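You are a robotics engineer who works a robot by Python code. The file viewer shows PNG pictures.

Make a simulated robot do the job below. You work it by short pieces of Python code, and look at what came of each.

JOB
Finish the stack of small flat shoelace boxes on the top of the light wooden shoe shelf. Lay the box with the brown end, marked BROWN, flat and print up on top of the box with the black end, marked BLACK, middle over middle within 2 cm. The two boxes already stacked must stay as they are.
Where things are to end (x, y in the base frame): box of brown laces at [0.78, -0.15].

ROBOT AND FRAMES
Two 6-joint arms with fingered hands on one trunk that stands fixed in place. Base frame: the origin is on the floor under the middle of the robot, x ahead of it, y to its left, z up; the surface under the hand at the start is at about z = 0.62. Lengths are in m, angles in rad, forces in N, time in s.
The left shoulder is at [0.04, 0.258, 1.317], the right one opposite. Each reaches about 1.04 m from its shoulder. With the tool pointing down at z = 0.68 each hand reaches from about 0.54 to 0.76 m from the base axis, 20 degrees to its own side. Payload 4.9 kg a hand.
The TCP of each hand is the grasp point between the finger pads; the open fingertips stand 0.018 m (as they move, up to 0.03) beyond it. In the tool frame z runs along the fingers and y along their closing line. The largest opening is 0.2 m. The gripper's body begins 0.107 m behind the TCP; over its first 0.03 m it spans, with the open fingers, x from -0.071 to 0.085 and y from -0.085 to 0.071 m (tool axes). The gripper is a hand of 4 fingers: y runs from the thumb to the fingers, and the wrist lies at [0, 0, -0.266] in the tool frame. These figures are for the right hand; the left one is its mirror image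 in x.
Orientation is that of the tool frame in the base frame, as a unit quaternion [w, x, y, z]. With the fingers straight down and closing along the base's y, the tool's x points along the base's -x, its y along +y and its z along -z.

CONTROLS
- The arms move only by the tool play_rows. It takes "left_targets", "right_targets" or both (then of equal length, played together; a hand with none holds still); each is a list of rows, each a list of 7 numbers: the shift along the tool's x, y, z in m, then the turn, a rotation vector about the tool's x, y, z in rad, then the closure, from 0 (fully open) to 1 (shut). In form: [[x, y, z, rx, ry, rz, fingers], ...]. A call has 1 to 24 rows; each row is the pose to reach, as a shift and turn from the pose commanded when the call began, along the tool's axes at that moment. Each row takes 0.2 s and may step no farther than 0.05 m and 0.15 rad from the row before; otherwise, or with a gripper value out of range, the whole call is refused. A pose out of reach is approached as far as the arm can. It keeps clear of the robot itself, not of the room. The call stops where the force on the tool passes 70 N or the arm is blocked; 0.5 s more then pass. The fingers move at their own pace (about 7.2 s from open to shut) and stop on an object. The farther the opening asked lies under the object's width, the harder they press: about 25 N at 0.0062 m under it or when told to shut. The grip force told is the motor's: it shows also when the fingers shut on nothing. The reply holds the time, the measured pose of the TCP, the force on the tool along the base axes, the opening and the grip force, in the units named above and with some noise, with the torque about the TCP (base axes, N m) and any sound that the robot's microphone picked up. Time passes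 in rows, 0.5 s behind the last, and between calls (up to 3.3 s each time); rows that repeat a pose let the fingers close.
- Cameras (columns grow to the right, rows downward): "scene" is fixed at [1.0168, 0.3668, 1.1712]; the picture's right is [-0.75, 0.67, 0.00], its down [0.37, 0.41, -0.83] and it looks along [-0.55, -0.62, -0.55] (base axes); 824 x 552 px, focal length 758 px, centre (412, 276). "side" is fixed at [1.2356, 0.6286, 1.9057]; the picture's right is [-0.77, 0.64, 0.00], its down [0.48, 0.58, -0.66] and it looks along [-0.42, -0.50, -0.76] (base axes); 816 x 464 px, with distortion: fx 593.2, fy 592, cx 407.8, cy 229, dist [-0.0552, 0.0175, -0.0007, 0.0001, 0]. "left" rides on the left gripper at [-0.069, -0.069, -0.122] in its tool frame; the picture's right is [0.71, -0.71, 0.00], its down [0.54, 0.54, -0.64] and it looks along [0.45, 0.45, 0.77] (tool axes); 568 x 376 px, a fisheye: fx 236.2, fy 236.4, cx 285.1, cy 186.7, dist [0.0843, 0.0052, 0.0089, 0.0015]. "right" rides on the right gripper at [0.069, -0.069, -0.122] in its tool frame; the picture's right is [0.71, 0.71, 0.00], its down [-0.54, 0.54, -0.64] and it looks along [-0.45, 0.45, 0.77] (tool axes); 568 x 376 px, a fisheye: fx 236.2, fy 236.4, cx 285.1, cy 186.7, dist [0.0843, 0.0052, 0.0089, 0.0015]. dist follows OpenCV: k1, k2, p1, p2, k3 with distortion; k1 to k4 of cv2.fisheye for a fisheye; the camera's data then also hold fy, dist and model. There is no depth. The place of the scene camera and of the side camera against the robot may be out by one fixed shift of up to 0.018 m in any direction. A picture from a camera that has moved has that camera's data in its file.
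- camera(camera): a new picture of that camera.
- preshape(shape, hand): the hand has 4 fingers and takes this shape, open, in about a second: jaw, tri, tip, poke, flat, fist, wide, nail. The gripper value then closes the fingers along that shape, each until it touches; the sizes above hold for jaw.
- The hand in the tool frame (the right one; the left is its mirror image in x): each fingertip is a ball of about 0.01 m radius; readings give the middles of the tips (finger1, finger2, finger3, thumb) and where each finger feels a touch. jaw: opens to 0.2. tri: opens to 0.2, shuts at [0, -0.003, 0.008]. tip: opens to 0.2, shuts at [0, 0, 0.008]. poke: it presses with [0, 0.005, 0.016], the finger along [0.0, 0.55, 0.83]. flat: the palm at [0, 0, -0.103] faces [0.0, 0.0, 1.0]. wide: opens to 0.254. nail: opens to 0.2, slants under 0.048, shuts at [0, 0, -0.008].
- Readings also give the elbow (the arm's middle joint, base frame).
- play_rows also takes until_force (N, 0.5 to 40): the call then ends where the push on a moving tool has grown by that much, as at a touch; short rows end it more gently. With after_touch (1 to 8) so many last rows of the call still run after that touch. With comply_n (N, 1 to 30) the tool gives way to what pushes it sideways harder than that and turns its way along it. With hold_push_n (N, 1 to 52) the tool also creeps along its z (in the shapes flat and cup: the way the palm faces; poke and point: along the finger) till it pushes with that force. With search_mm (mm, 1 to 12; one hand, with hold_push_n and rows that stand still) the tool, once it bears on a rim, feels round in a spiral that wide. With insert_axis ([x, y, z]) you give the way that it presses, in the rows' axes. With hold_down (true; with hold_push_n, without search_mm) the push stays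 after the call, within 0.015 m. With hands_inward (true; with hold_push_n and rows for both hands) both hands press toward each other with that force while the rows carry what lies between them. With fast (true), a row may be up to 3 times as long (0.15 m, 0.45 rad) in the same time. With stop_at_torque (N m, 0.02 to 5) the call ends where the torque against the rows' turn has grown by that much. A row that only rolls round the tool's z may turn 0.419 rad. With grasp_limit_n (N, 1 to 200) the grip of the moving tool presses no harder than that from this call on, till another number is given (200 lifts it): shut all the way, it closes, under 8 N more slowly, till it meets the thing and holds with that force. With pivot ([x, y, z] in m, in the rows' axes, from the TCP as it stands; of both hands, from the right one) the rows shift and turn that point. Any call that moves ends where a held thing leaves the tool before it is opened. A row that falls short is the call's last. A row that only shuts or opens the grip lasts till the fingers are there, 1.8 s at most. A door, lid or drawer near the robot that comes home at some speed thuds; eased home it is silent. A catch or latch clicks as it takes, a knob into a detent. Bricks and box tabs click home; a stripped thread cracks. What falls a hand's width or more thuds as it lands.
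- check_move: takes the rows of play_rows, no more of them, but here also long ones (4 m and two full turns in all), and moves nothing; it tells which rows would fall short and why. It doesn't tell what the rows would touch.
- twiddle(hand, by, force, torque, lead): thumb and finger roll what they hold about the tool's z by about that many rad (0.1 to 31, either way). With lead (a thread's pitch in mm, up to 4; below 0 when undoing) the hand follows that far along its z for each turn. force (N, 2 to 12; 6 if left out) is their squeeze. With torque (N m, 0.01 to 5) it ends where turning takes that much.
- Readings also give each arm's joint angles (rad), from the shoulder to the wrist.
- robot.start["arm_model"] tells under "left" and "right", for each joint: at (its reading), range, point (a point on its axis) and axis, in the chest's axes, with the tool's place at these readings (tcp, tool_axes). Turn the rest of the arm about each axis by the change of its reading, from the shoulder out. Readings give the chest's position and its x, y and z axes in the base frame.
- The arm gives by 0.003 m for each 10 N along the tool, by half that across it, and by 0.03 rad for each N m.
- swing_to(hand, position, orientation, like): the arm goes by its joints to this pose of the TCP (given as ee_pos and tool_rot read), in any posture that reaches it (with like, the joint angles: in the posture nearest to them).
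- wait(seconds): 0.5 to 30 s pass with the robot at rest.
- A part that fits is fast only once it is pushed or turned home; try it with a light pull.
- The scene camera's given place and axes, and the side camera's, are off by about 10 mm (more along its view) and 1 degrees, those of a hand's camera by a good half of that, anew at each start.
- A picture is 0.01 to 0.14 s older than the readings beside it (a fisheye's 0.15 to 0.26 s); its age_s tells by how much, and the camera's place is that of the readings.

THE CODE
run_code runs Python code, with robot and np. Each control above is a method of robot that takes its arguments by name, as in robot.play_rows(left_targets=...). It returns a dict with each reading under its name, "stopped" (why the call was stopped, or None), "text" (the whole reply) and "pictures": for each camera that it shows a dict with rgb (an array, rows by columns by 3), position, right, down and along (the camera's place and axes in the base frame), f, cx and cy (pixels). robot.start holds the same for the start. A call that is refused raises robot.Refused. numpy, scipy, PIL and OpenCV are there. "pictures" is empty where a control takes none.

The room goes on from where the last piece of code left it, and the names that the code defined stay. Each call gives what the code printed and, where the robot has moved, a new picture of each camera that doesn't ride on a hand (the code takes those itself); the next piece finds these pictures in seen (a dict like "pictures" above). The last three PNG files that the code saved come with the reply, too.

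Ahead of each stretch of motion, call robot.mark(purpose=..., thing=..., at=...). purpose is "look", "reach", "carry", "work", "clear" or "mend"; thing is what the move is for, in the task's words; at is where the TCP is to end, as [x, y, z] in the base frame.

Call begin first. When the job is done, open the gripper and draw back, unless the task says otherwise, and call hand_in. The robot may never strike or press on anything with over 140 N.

Request:
begin()

```text
The code runs in /workdir/runs/start0.
t: 0.0
left_ee_pos: [0.6637, 0.1668, 0.9105]
left_tool_rot: [0.0, 0.081, 0.997, 0.001]
left_force: [-0.3, 0.4, 0.0]
left_torque: [-0.01, 0.0, -0.01]
left_finger_gap: 0.1999
left_gripper_force: 0.1
left_shape: jaw
left_fingertips: [[-0.1099, 0.0002, 0.0081], [-0.0003, 0.1095, 0.0079], [0.1104, 0.0007, 0.0077], [0.0003, -0.1098, 0.0089]]
left_joint angles: [0.648, -0.187, 0.0, 1.337, 0.927, -2.632, 2.545]
left_elbow: [0.2829, 0.1884, 1.0435]
right_ee_pos: [0.6285, -0.3862, 0.8482]
right_tool_rot: [0.0, 0.081, 0.997, 0.001]
right_force: [0.4, 0.0, 0.1]
right_torque: [0.0, 0.02, 0.02]
right_finger_gap: 0.1998
right_gripper_force: 0.0
right_shape: jaw
right_fingertips: [[0.1082, 0.0006, 0.0075], [-0.0003, 0.1084, 0.0085], [-0.1096, -0.0004, 0.0081], [0.0001, -0.1107, 0.0081]]
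right_joint angles: [0.503, 0.269, 0.0, 1.384, 1.178, -2.428, -0.531]
right_elbow: [0.2398, -0.3591, 1.019]
chest position: [0.0002, -0.0003, 1.3169]
chest axes: [[1.0, 0.0, 0.0], [0.0, 1.0, 0.0], [0.0, 0.0, 1.0]]
at 0 s; pictures: scene, side
```

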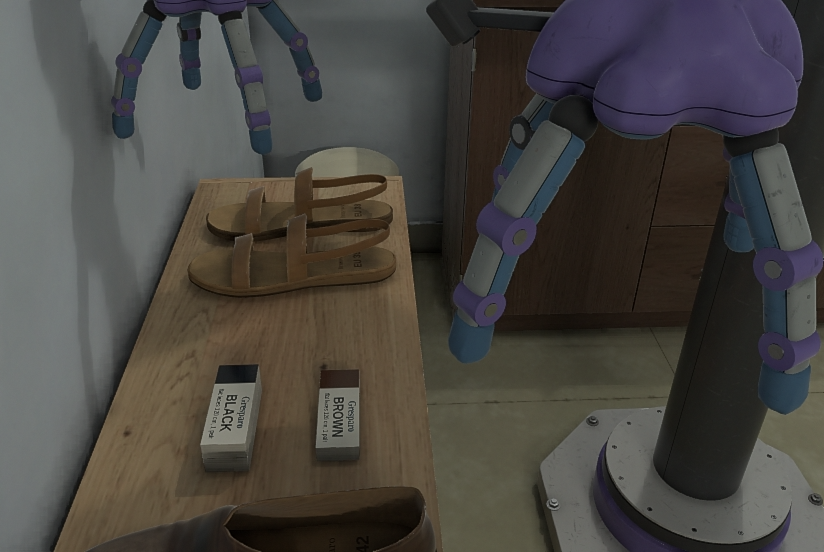

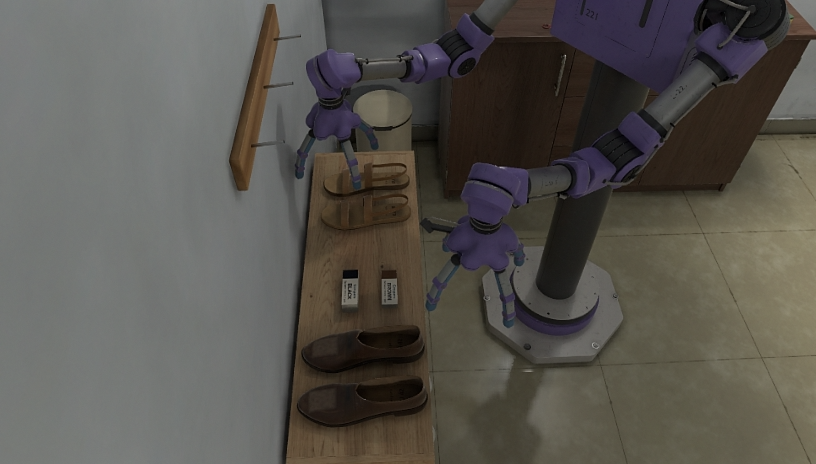

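```python
from PIL import Image
import cv2, json
S=robot.start
print(S.keys())
for k,p in S['pictures'].items():
    print(k,{a:(b if a!='rgb' else b.shape) for a,b in p.items()})
print(S['arm_model'])
P={}
for c in ['scene','side','left','right']:
    r=robot.camera(camera=c)
    P[c]=r['pictures'][c]
    print(c,{a:(b if a!='rgb' else b.shape) for a,b in P[c].items()})
def crop(p,box,s,name):
    im=Image.fromarray(np.asarray(p['rgb']).astype(np.uint8)).crop(box)
    im=im.resize((im.width*s,im.height*s),Image.BICUBIC); im.save(name)
crop(P['scene'],(180,345,390,490),6,'a.png')
crop(P['left'],(0,0,568,376),2,'b.png')
crop(P['right'],(0,0,568,376),2,'c.png')
```

```text
dict_keys(['stopped', 'text', 't', 'left_ee_pos', 'left_tool_rot', 'left_force', 'left_torque', 'left_finger_gap', 'left_gripper_force', 'left_shape', 'left_fingertips', 'left_joint angles', 'left_elbow', 'right_ee_pos', 'right_tool_rot', 'right_force', 'right_torque', 'right_finger_gap', 'right_gripper_force', 'right_shape', 'right_fingertips', 'right_joint angles', 'right_elbow', 'chest position', 'chest axes', 'pictures', 'arm_model'])
scene {'position': array([1.0168, 0.3668, 1.1712]), 'right': array([-0.7467,  0.6651,  0.    ]), 'down': array([ 0.3679,  0.4131, -0.8331]), 'along': array([-0.5541, -0.6221, -0.5532]), 'f': 758.3, 'cx': 412.0, 'cy': 276.0, 'age_s': 0.034, 'rgb': (552, 824, 3)}
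right {'position': array([ 0.5503, -0.4442,  0.9698]), 'right': array([-5.828e-01,  8.126e-01, -7.000e-04]), 'down': array([0.6222, 0.4467, 0.6428]), 'along': array([ 0.5228,  0.3743, -0.7659]), 'f': 236.2, 'cx': 285.1, 'cy': 186.7, 'fy': 236.4, 'dist': array([0.0843, 0.0052, 0.0089, 0.0015]), 'model': 'fisheye', 'age_s': 0.205, 'rgb': (376, 568, 3)}
left {'position': array([0.7221, 0.0878, 1.0335]), 'right': array([-8.131e-01, -5.821e-01, -6.000e-04]), 'down': array([-0.4462,  0.6225,  0.643 ]), 'along': array([-0.3739,  0.5231, -0.7659]), 'f': 236.2, 'cx': 285.1, 'cy': 186.7, 'fy': 236.4, 'dist': array([0.0843, 0.0052, 0.0089, 0.0015]), 'model': 'fisheye', 'age_s': 0.164, 'rgb': (376, 568, 3)}
side {'position': array([1.2356, 0.6286, 1.9057]), 'right': array([-0.7685,  0.6399,  0.    ]), 'down': array([ 0.4832,  0.5803, -0.6556]), 'along': array([-0.4195, -0.5038, -0.7551]), 'f': 593.2, 'cx': 407.8, 'cy': 229.0, 'fy': 592.0, 'dist': array([-0.0552,  0.0175, -0.0007,  0.0001,  0.    ]), 'model': 'radial', 'age_s': 0.049, 'rgb': (464, 816, 3)}
{'left': {'at': [0.64822, -0.1871, 0.0, 1.33605, 0.9266, -2.63178, 2.54521], 'range': [[-1.15192, 2.96706], [-0.40143, 2.56563], [0.0, 0.0], [0.03491, 2.51327], [-2.86234, 2.86234], [-2.86234, 2.86234], [-3.00197, 3.00197]], 'point': [[0.04, 0.1817, 0.0], [0.04, 0.2581, 0.0], [0.1064, 0.2373, -0.0877], [0.2875, 0.1887, -0.2725], [0.4166, 0.1772, -0.2505], [0.6636, 0.1655, -0.1409], [0.6637, 0.1656, -0.1959]], 'axis': [[0.0, -1.0, 0.0], [0.7971, 0.0, 0.6038], [0.0, 0.0, 0.0], [-0.1123, -0.9825, 0.1483], [-0.9132, 0.0433, -0.4051], [-0.7864, -0.364, 0.4991], [-0.0009, -0.0009, 1.0]], 'slides': [False, False, False, False, False, False, False], 'tcp': [0.6639, 0.1658, -0.4066], 'tool_axes': [[-0.9867, 0.1623, -0.0008], [0.1623, 0.9867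, 0.001], [0.0009, 0.0009, -1.0]]}, 'right': {'at': [0.50213, 0.26913, 0.0, 1.38492, 1.1788, -2.4281, -0.52988], 'range': [[-1.15192, 2.96706], [-0.40143, 2.56563], [0.0, 0.0], [0.03491, 2.51327], [-2.86234, 2.86234], [-2.86234, 2.86234], [-3.00197, 3.00197]], 'point': [[0.04, -0.1817, 0.0], [0.04, -0.2581, 0.0], [0.0919, -0.2879, -0.0946], [0.2418, -0.3573, -0.2996], [0.3721, -0.3722, -0.2894], [0.6283, -0.3855, -0.2037], [0.6283, -0.3855, -0.2587]], 'axis': [[0.0, -1.0, 0.0], [-0.8766, 0.0, -0.4813], [0.0, 0.0, 0.0], [-0.128, -0.964, 0.2331], [0.9472, -0.0492, 0.3168], [0.6666, -0.5526, -0.5002], [0.0, 0.0, -1.0]], 'slides': [False, False, False, False, False, False, False], 'tcp': [0.6283, -0.3855, -0.4694], 'tool_axes': [[-0.9869, 0.1615, 0.0], [0.1615, 0.9869, 0.0], [0.0, 0.0, -1.0]]}}
scene {'position': array([1.0168, 0.3668, 1.1712]), 'right': array([-0.7467,  0.6651,  0.    ]), 'down': array([ 0.3679,  0.4131, -0.8331]), 'along': array([-0.5541, -0.6221, -0.5532]), 'f': 758.3, 'cx': 412.0, 'cy': 276.0, 'age_s': 0.034, 'rgb': (552, 824, 3)}
side {'position': array([1.2356, 0.6286, 1.9057]), 'right': array([-0.7685,  0.6399,  0.    ]), 'down': array([ 0.4832,  0.5803, -0.6556]), 'along': array([-0.4195, -0.5038, -0.7551]), 'f': 593.2, 'cx': 407.8, 'cy': 229.0, 'fy': 592.0, 'dist': array([-0.0552,  0.0175, -0.0007,  0.0001,  0.    ]), 'model': 'radial', 'age_s': 0.049, 'rgb': (464, 816, 3)}
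left {'position': array([0.7221, 0.0878, 1.0335]), 'right': array([-8.131e-01, -5.821e-01, -6.000e-04]), 'down': array([-0.4462,  0.6225,  0.643 ]), 'along': array([-0.3739,  0.5231, -0.7659]), 'f': 236.2, 'cx': 285.1, 'cy': 186.7, 'fy': 236.4, 'dist': array([0.0843, 0.0052, 0.0089, 0.0015]), 'model': 'fisheye', 'age_s': 0.164, 'rgb': (376, 568, 3)}
right {'position': array([ 0.5503, -0.4442,  0.9698]), 'right': array([-5.828e-01,  8.126e-01, -7.000e-04]), 'down': array([0.6222, 0.4467, 0.6428]), 'along': array([ 0.5228,  0.3743, -0.7659]), 'f': 236.2, 'cx': 285.1, 'cy': 186.7, 'fy': 236.4, 'dist': array([0.0843, 0.0052, 0.0089, 0.0015]), 'model': 'fisheye', 'age_s': 0.205, 'rgb': (376, 568, 3)}
at 0 s; pictures: a.png, b.png, c.png
```

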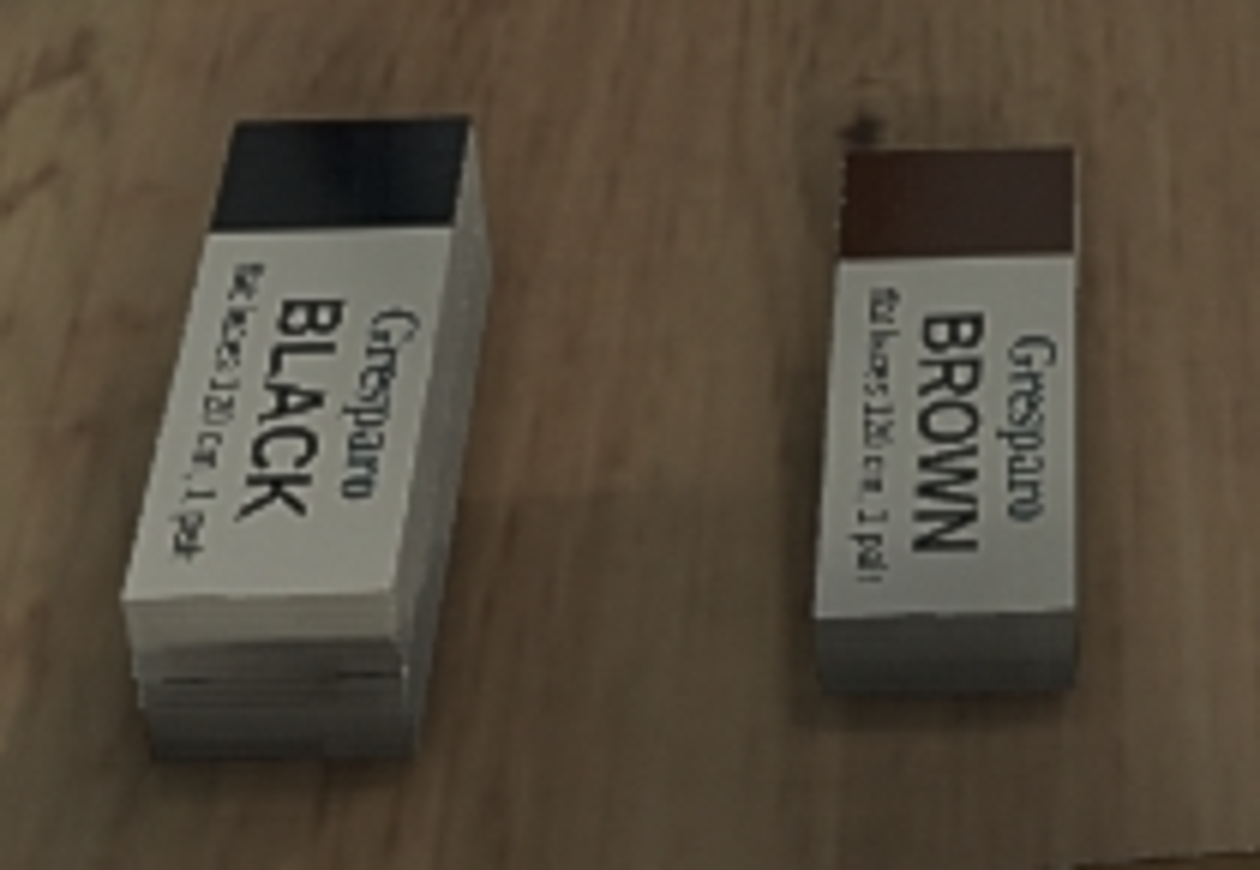

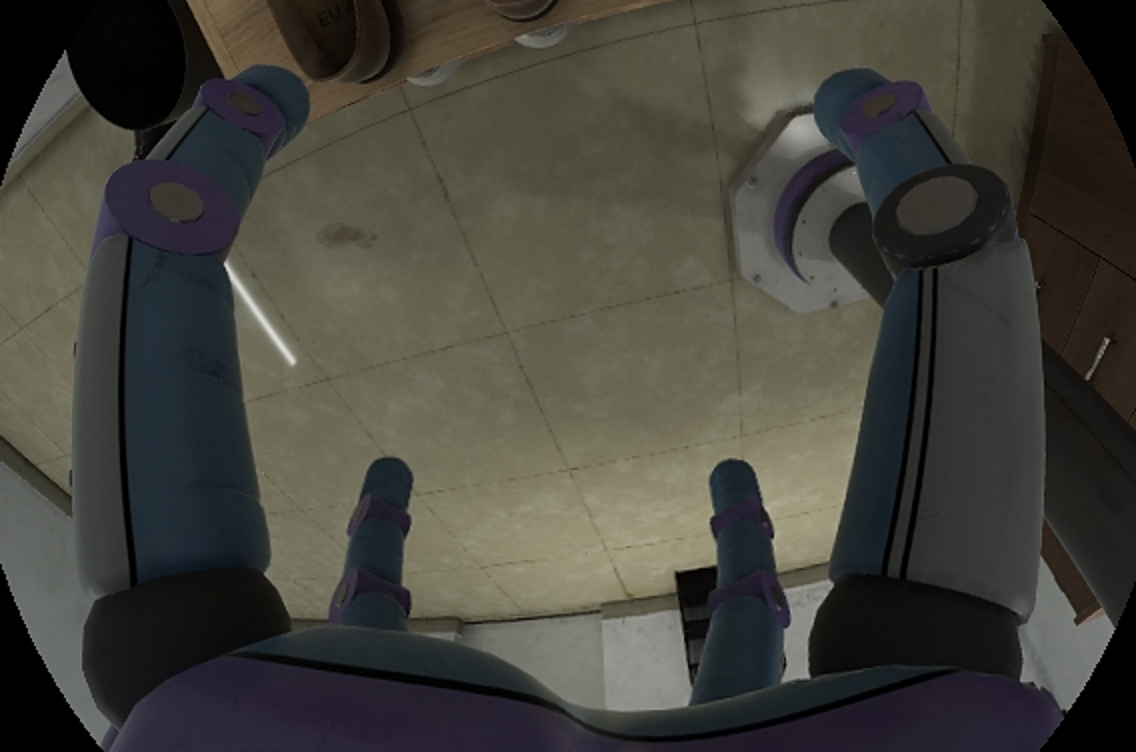

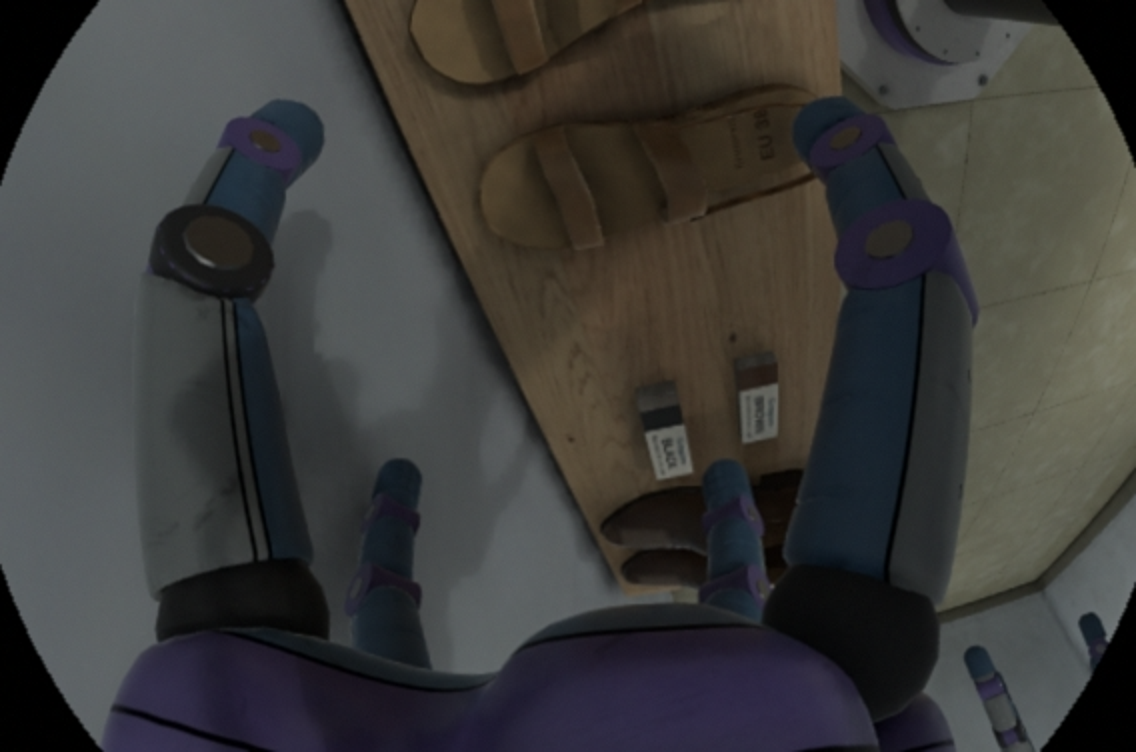

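```python
def avg(c,n=6):
    ps=[robot.camera(camera=c)['pictures'][c] for i in range(n)]
    p=dict(ps[-1]); p['rgb']=np.mean([np.asarray(q['rgb'],float) for q in ps],0)
    for k in ['position','right','down','along']:
        p[k]=np.mean([q[k] for q in ps],0)
    return p
for c in ['scene','side','right']:
    P[c]=avg(c)
def crop(p,box,s,name,g=1.0):
    im=Image.fromarray(np.clip(np.asarray(p['rgb'],float)*g,0,255).astype(np.uint8)).crop(box)
    im=im.resize((im.width*s,im.height*s),Image.BICUBIC); im.save(name)
def K(p): return np.array([[p['f'],0,p['cx']],[0,p.get('fy',p['f']),p['cy']],[0,0,1.]])
def Rm(p): return np.array([p['right'],p['down'],p['along']]).T
def ray(p,uv):
    uv=np.array(uv,float).reshape(-1,1,2)
    m=p.get('model')
    if m=='fisheye': n=cv2.fisheye.undistortPoints(uv,K(p),np.array(p['dist']))
    elif m=='radial': n=cv2.undistortPoints(uv,K(p),np.array(p['dist']))
    else: n=cv2.undistortPoints(uv,K(p),None)
    n=n.reshape(-1,2); d=np.c_[n,np.ones(len(n))]@Rm(p).T
    return d/np.linalg.norm(d,axis=1)[:,None]
def onz(p,uv,z):
    d=ray(p,uv); o=np.array(p['position'])
    return o+d*((z-o[2])/d[:,2])[:,None]
def proj(p,X):
    X=(np.array(X,float).reshape(-1,3)-p['position'])@Rm(p)
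    m=p.get('model')
    if m=='fisheye': u,_=cv2.fisheye.projectPoints(X.reshape(-1,1,3),np.zeros(3),np.zeros(3),K(p),np.array(p['dist']))
    else: u,_=cv2.projectPoints(X,np.zeros(3),np.zeros(3),K(p),np.array(p['dist']) if m else None)
    return u.reshape(-1,2)
def tri(obs):
    A=np.zeros((3,3));b=np.zeros(3)
    for p,uv in obs:
        d=ray(p,uv)[0];M=np.eye(3)-np.outer(d,d);A+=M;b+=M@p['position']
    X=np.linalg.solve(A,b)
    return X,[np.round(proj(p,X)[0]-uv,1) for p,uv in obs]
crop(P['scene'],(180,345,390,490),6,'a.png',1.6)
crop(P['side'],(325,255,415,320),12,'b.png',1.6)
crop(P['right'],(305,160,405,250),10,'c.png',1.6)
```

```text
at 0 s; pictures: a.png, b.png, c.png
```

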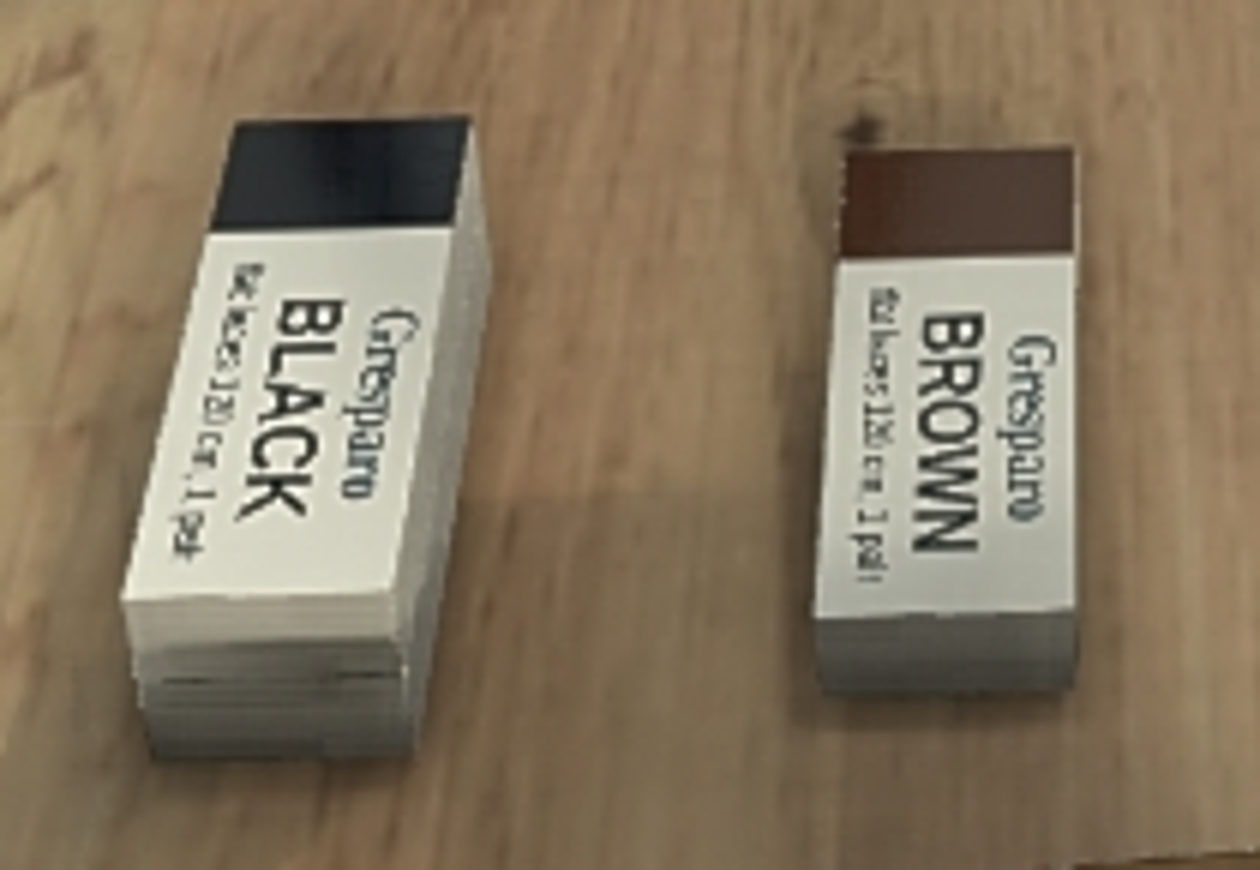

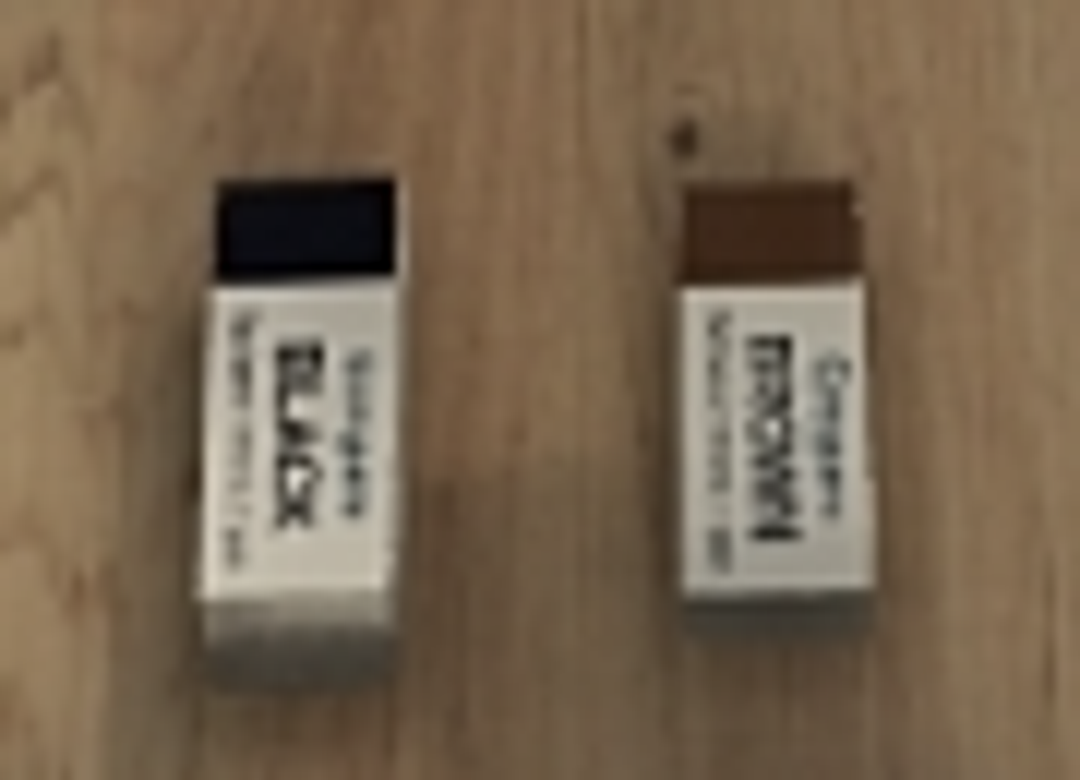

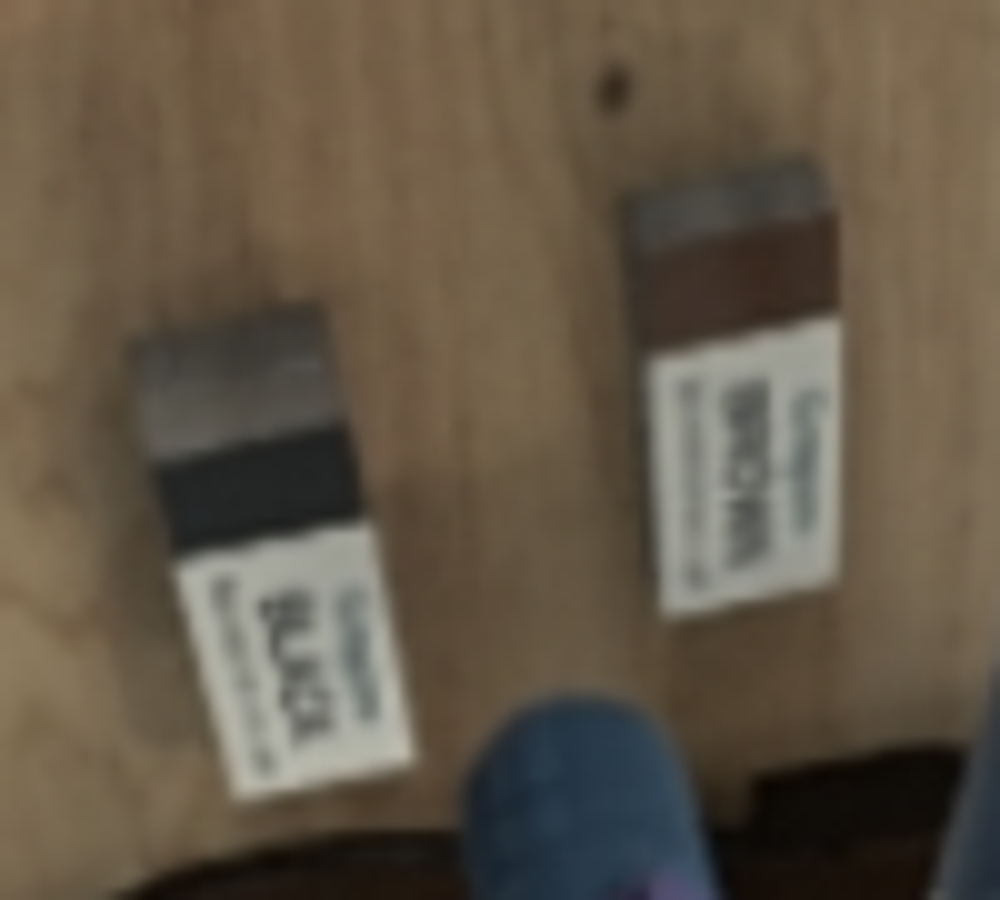

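```python
np.set_printoptions(precision=4,suppress=True,linewidth=160)
def un(pts,o,s): return np.array(pts,float)/s+np.array(o)-0.5
# order: far-left, far-right, band-left, band-right, near-left, near-right
O={'scene':{'black':un([(236,121),(471,116),(210,234),(452,226),(123,600),(391,592)],(180,345),6),
            'brown':un([(846,151),(1074,147),(838,259),(1075,253),(814,617),(1074,610)],(180,345),6),
            'knot':un([(862,129)],(180,345),6)},
   'side':{'black':un([(217,181),(397,178),(213,283),(396,279),(200,597),(388,592)],(325,255),12),
            'brown':un([(683,185),(856,181),(681,287),(862,282),(684,592),(875,587)],(325,255),12),
            'knot':un([(684,137)],(325,255),12)},
   'right':{'black':un([(153,466),(346,424),(176,562),(369,521),(234,802),(416,762)],(305,160),10),
            'brown':un([(640,253),(838,209),(649,358),(840,316),(664,617),(838,579)],(305,160),10),
            'knot':un([(613,89)],(305,160),10)}}
for n in ['black','brown','knot']:
    print(n)
    for i in range(len(O['scene'][n])):
        X,e=tri([(P[c],O[c][n][i]) for c in O])
        X2,e2=tri([(P[c],O[c][n][i]) for c in ['scene','right']])
        print(X,e,X2)
for c in O:
    for n,z in [('black',0.656),('brown',0.638),('knot',0.62)]:
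        X=onz(P[c],O[c][n],z)
        if n!='knot':
            Q=X[[0,1,4,5]]; L=(X[4]+X[5]-X[0]-X[1])/2; W=(X[1]+X[5]-X[0]-X[4])/2
            print(c,n,Q.mean(0),np.linalg.norm(L),np.linalg.norm(W),np.degrees(np.arctan2(L[1],L[0])),np.degrees(np.arctan2(W[1],W[0])))
        else: print(c,n,X)
from scipy.spatial.transform import Rotation as Ro
def q2R(q): return Ro.from_quat([q[1],q[2],q[3],q[0]]).as_matrix()
def tips(r,h): return np.array(r[h+'_ee_pos'])+np.array(r[h+'_fingertips'])@q2R(r[h+'_tool_rot']).T
for c in ['scene','side']:
    im=np.clip(P[c]['rgb']*1.5,0,255).astype(np.uint8); im=cv2.resize(im,None,fx=2,fy=2,interpolation=cv2.INTER_CUBIC)
    for h in ['left','right']:
        T=tips(S,h)
        for X,u in zip(T,proj(P[c],T)):
            rr=0.01*P[c]['f']/((X-P[c]['position'])@P[c]['along'])
            cv2.circle(im,tuple(np.round((u+.5)*2).astype(int)),int(rr*2),(255,255,0),1)
            print(c,h,u)
    Image.fromarray(im).save(c+'.png')
```

```text
black
[ 0.7647 -0.2107  0.6585] [array([3.4, 4.1]), array([-1.2, -1.6]), array([0.1, 0.7])] [ 0.7637 -0.2147  0.6609]
[ 0.7342 -0.1869  0.6578] [array([2.1, 4. ]), array([-1.5, -1.5]), array([1.1, 0.3])] [ 0.7336 -0.1911  0.6601]
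[ 0.782  -0.189   0.6579] [array([3.6, 3.9]), array([-1.4, -1.5]), array([0.3, 0.6])] [ 0.7813 -0.1929  0.66  ]
[ 0.7509 -0.1649  0.6575] [array([2.9, 3.8]), array([-1.6, -1.4]), array([0.7, 0.4])] [ 0.7505 -0.169   0.6595]
[ 0.8326 -0.1252  0.6569] [array([4.3, 3.9]), array([-1.9, -1.4]), array([0.5, 0.4])] [ 0.8325 -0.1293  0.6585]
[ 0.8008 -0.1008  0.6559] [array([4.1, 3.6]), array([-1.6, -1.2]), array([0.2, 0.4])] [ 0.8005 -0.1047  0.6575]
brown
[ 0.6795 -0.1559  0.6391] [array([1.4, 3.4]), array([-1.5, -1.2]), array([1.5, 0.1])] [ 0.6795 -0.1597  0.6412]
[ 0.6488 -0.1313  0.6386] [array([0.5, 3.2]), array([-1.2, -1. ]), array([ 1.6, -0. ])] [ 0.6489 -0.1346  0.6404]
[ 0.6969 -0.134   0.6389] [array([1.7, 3.4]), array([-1.4, -1.2]), array([1.1, 0.2])] [ 0.6967 -0.1377  0.6409]
[ 0.6657 -0.1091  0.6386] [array([0.9, 3.2]), array([-1.4, -1. ]), array([ 1.5, -0. ])] [ 0.6658 -0.1125  0.6403]
[ 0.7466 -0.0703  0.6376] [array([2.7, 2.7]), array([-1.7, -0.9]), array([0.8, 0.1])] [ 0.747  -0.0737  0.6389]
[ 0.715  -0.0451  0.6374] [array([2.2, 2.4]), array([-1.7, -0.7]), array([ 1.1, -0. ])] [ 0.7158 -0.0482  0.6385]
knot
[ 0.6629 -0.1763  0.6221] [array([1.1, 3.1]), array([-1.2, -1.1]), array([1.2, 0.1])] [ 0.6628 -0.1796  0.6242]
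scene black [ 0.7821 -0.1644  0.656 ] 0.11295766123997199 0.04076136084577272 51.706932493504745 140.42019771758567
scene brown [ 0.696  -0.1054  0.638 ] 0.11225055132081915 0.04085312799300694 51.578761597031864 140.12108165651958
scene knot [[ 0.6593 -0.1835  0.62  ]]
side black [ 0.7821 -0.1505  0.656 ] 0.10922308343284999 0.03947610218459699 52.387088773389834 141.8126413852676
side brown [ 0.6961 -0.0959  0.638 ] 0.10850522504784771 0.039579797140731024 52.5367219931771 141.97613056107028
side knot [[ 0.6618 -0.1725  0.62  ]]
right black [ 0.7835 -0.1567  0.656 ] 0.10732470778106908 0.03879632872207373 52.0580879486276 143.21952675500685
right brown [ 0.6991 -0.1028  0.638 ] 0.10749961617144899 0.0392368717868805 52.40375258365545 141.67891090355593
right knot [[ 0.6649 -0.1768  0.62  ]]
scene left [480.6269 355.7036]
scene left [778.3284 396.7139]
scene left [740.6823 244.7408]
scene left [511.9641 221.7589]
scene right [313.1403 101.5148]
scene right [265.1942 153.9766]
scene right [130.5856 140.8971]
scene right [195.2127  91.6999]
side left [432.3287 306.1319]
side left [508.7258 322.2292]
side left [519.7639 262.2598]
side left [448.4093 248.475 ]
side right [374.8604 146.0903]
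side right [357.5044 184.7596]
side right [300.7662 174.3617]
side right [321.2384 136.5698]
at 0 s; pictures: scene.png, side.png
```

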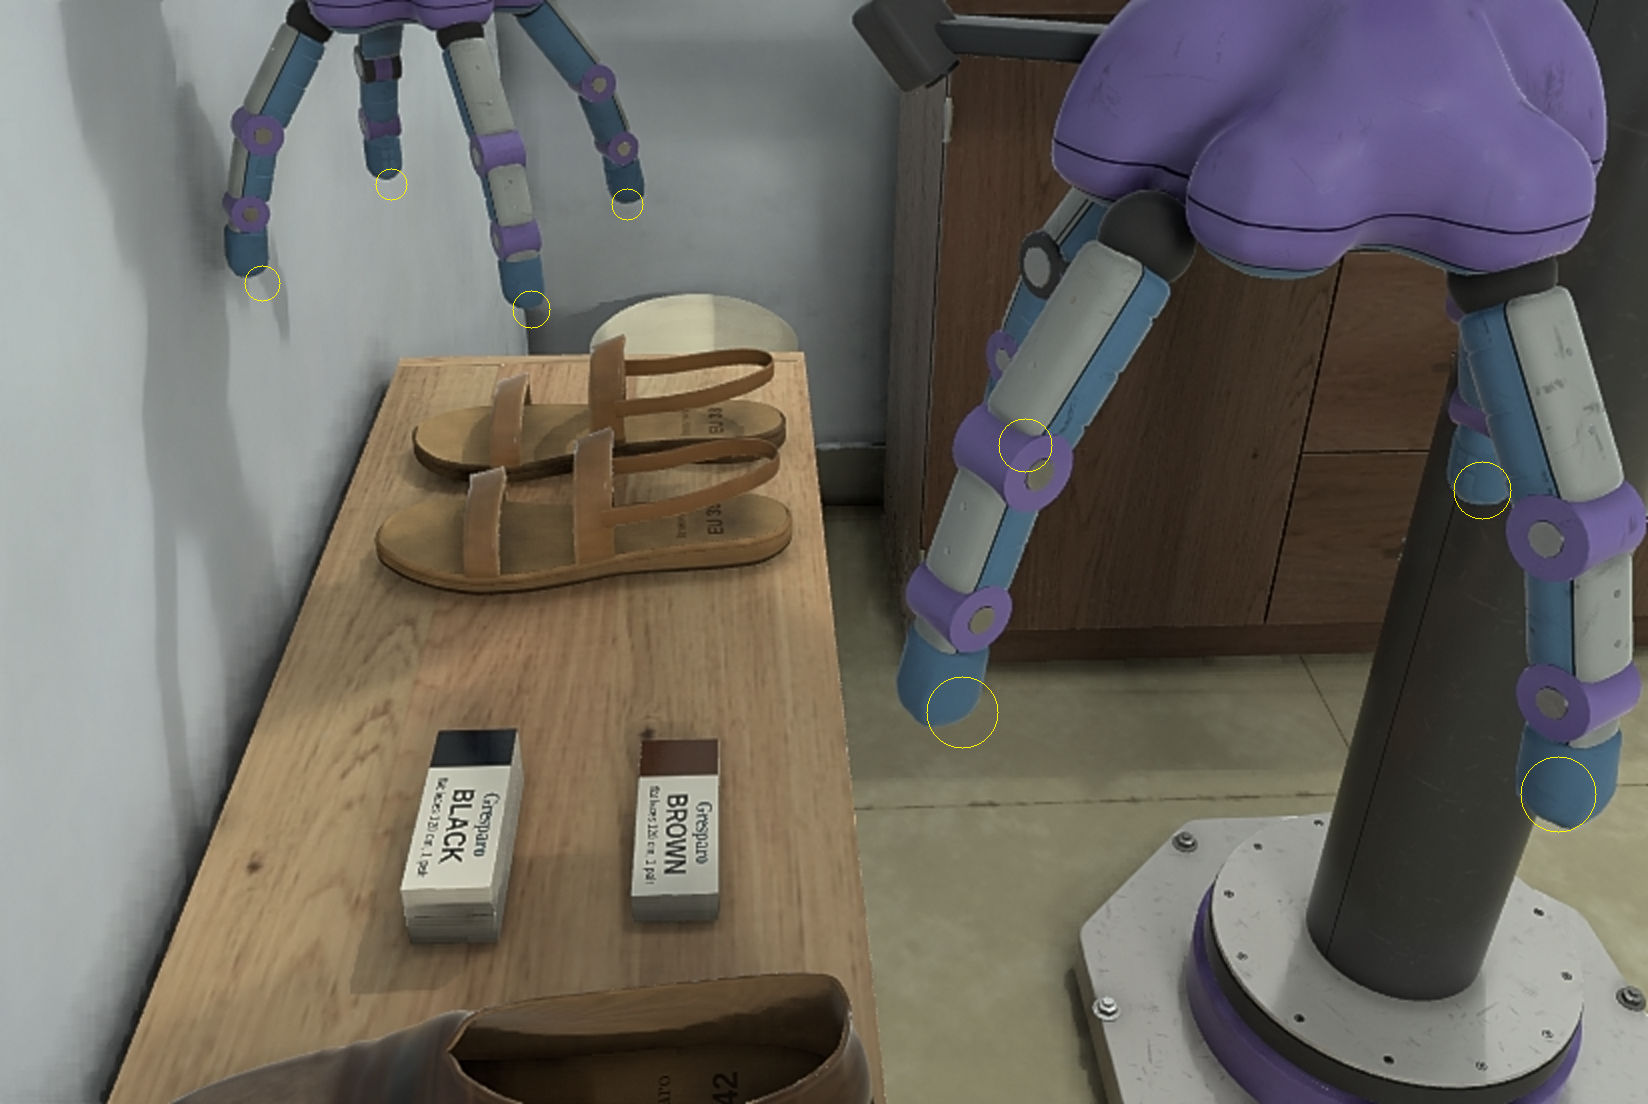

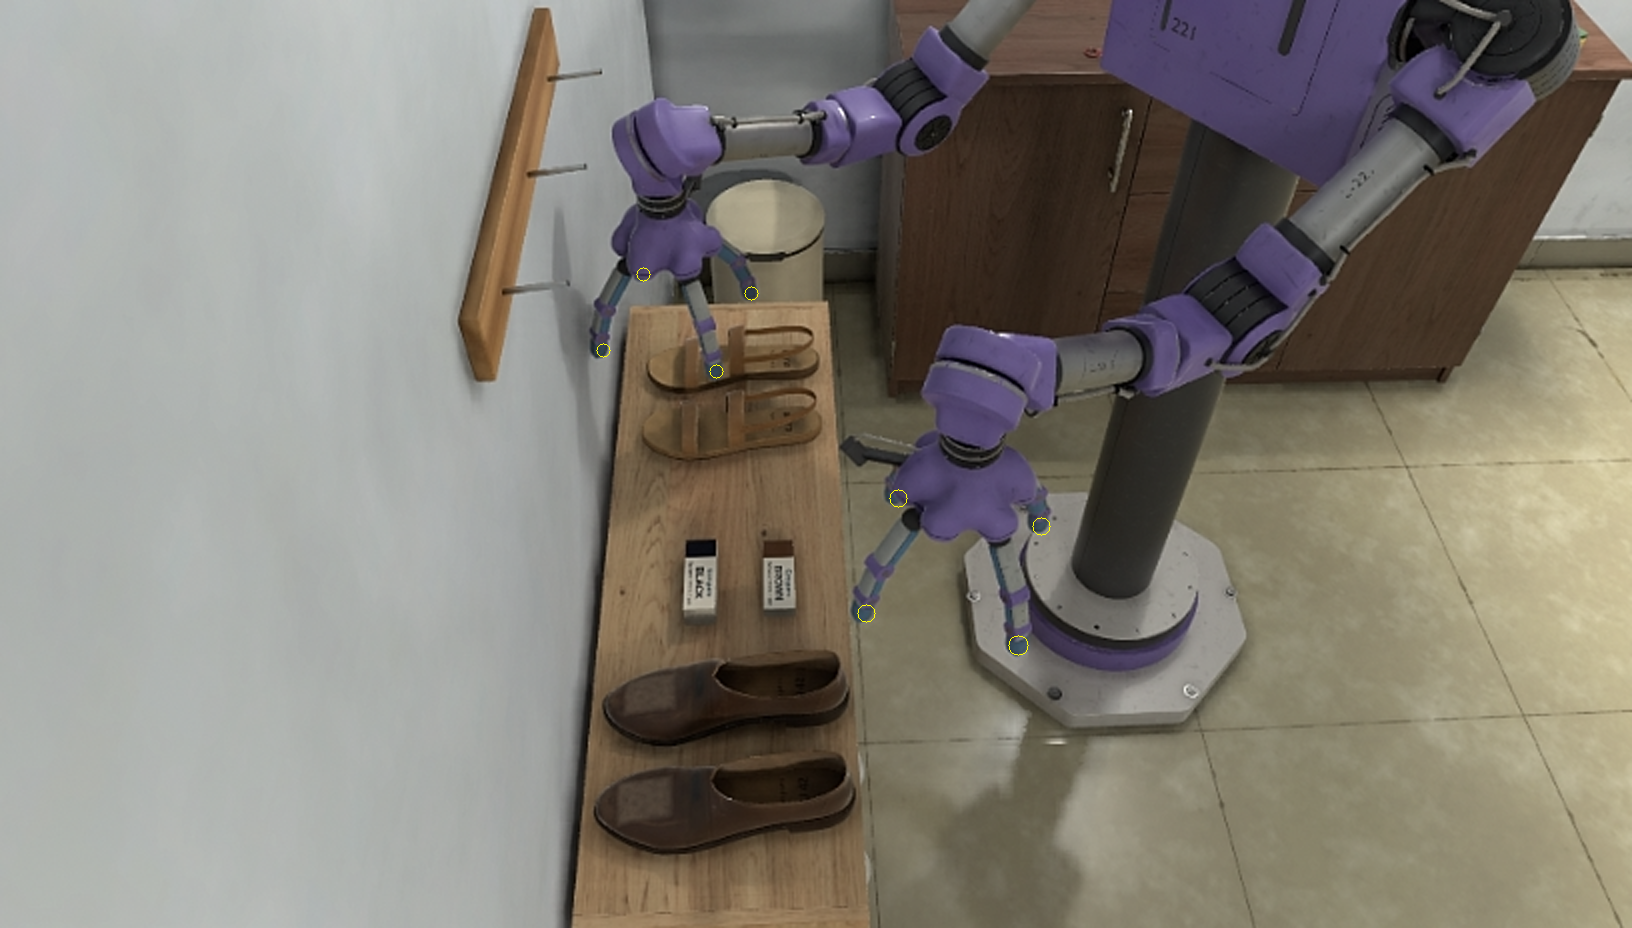

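```python
AM=S['arm_model']['right']; CH=np.array([0,0,1.317])
def fk(q,allp=False):
    R=np.eye(3);t=np.zeros(3);pts=[]
    for i in range(7):
        a=np.array(AM['axis'][i]);p=np.array(AM['point'][i])
        pts.append(R@p+t+CH)
        if np.linalg.norm(a)<.5: continue
        Ri=Ro.from_rotvec(a/np.linalg.norm(a)*(q[i]-AM['at'][i])).as_matrix()
        t=t+R@(p-Ri@p);R=R@Ri
    T=R@np.array(AM['tcp'])+t+CH; RR=R@np.array(AM['tool_axes']).T
    return (T,RR,pts) if allp else (T,RR)
q0=np.array(AM['at'])
for e in [0.035,0.1,0.2,0.3,0.35,0.4,0.5,0.6,0.7,0.8]:
    q=q0.copy();q[3]=e;T,R,pts=fk(q,True);print(e,np.linalg.norm(pts[5]-pts[1]))
p_cmd=np.array(AM['tcp'])+CH; R_cmd=Ro.from_matrix(np.array(AM['tool_axes']).T).as_matrix()
def row(p,R,g,p0=None,R0=None):
    p0=p_cmd if p0 is None else p0; R0=R_cmd if R0 is None else R0
    return [float(v) for v in (*(R0.T@(p-p0)),*Ro.from_matrix(R0.T@R).as_rotvec(),g)]
th=np.radians(52.1); U=np.array([np.cos(th),np.sin(th),0]); N=np.array([np.sin(th),-np.cos(th),0]); Z=np.array([0,0,1.])
def toolR(y,a,b):
    # y: level closing direction; z leans by a toward U and b toward N
    z=-Z+np.tan(np.radians(a))*U+np.tan(np.radians(b))*N; z/=np.linalg.norm(z)
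    yy=y-Z*(y@z)/(Z@z); yy/=np.linalg.norm(yy)
    return np.array([np.cross(yy,z),yy,z]).T
for y,a,b,off in [(-N,0,0,0),(-N,12,6,0.015),(-N,12,6,0.025),(-N,14,8,0.025),(-N,18,8,0.025),(U,2,22,0),(U,2,28,0),(U,3,32,0)]:
    R=toolR(y,a,b); p=np.array([0.783,-0.155,0.669])-off*U-R[:,2]*0.017
    r=robot.check_move(right_targets=[row(p,R,0)])
    print(a,b,off,np.linalg.norm(p-0.2657*R[:,2]-np.array([0.04,-0.2581,1.317])),r['text'])
crop(P['side'],(220,0,460,232),5,'a.png',1.6)
crop(P['side'],(270,290,460,464),6,'b.png',1.8)
crop(P['right'],(160,0,440,310),4,'c.png',1.8)
```

```text
0.035 0.772063043155308
0.1 0.7733462311061471
0.2 0.7737268903901838
0.3 0.7721755949653856
0.35 0.7706764906110803
0.4 0.7686962341162633
0.5 0.7632975313696274
0.6 0.7559930234471625
0.7 0.7468010276580703
0.8 0.7357445978845919
0 0 0 0.8343396790276727 right hand would fall short: row 1 (row 1: the arm is stretched; short by 0.084 m and 0.279 rad; no clear posture reaches the last pose from here)
right fingertips at the last pose, as now bent (base frame): [[0.716, -0.241, 0.678], [0.697, -0.088, 0.678], [0.85, -0.069, 0.678], [0.87, -0.222, 0.678]]
12 6 0.015 0.773776638656415 every row is in reach
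right fingertips at the last pose, as now bent (base frame): [[0.708, -0.253, 0.655], [0.686, -0.101, 0.666], [0.836, -0.082, 0.7], [0.858, -0.235, 0.689]]
12 6 0.025 0.7678178731103186 every row is in reach
right fingertips at the last pose, as now bent (base frame): [[0.702, -0.261, 0.655], [0.68, -0.109, 0.666], [0.829, -0.09, 0.7], [0.852, -0.243, 0.689]]
14 8 0.025 0.7579951538634888 every row is in reach
right fingertips at the last pose, as now bent (base frame): [[0.703, -0.261, 0.652], [0.68, -0.109, 0.662], [0.827, -0.09, 0.703], [0.851, -0.243, 0.693]]
18 8 0.025 0.750259657271742 every row is in reach
right fingertips at the last pose, as now bent (base frame): [[0.705, -0.261, 0.644], [0.68, -0.11, 0.662], [0.825, -0.091, 0.71], [0.851, -0.243, 0.693]]
2 22 0 0.7761661436051582 every row is in reach
right fingertips at the last pose, as now bent (base frame): [[0.701, -0.09, 0.636], [0.847, -0.067, 0.681], [0.859, -0.216, 0.718], [0.713, -0.24, 0.673]]
2 28 0 0.768793949643795 every row is in reach
right fingertips at the last pose, as now bent (base frame): [[0.705, -0.092, 0.626], [0.846, -0.067, 0.681], [0.854, -0.213, 0.728], [0.712, -0.239, 0.673]]
3 32 0 0.7629345490270237 every row is in reach
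right fingertips at the last pose, as now bent (base frame): [[0.708, -0.093, 0.619], [0.846, -0.066, 0.682], [0.85, -0.212, 0.734], [0.712, -0.239, 0.671]]
at 0 s; pictures: scene, side, a.png, b.png, c.png
```

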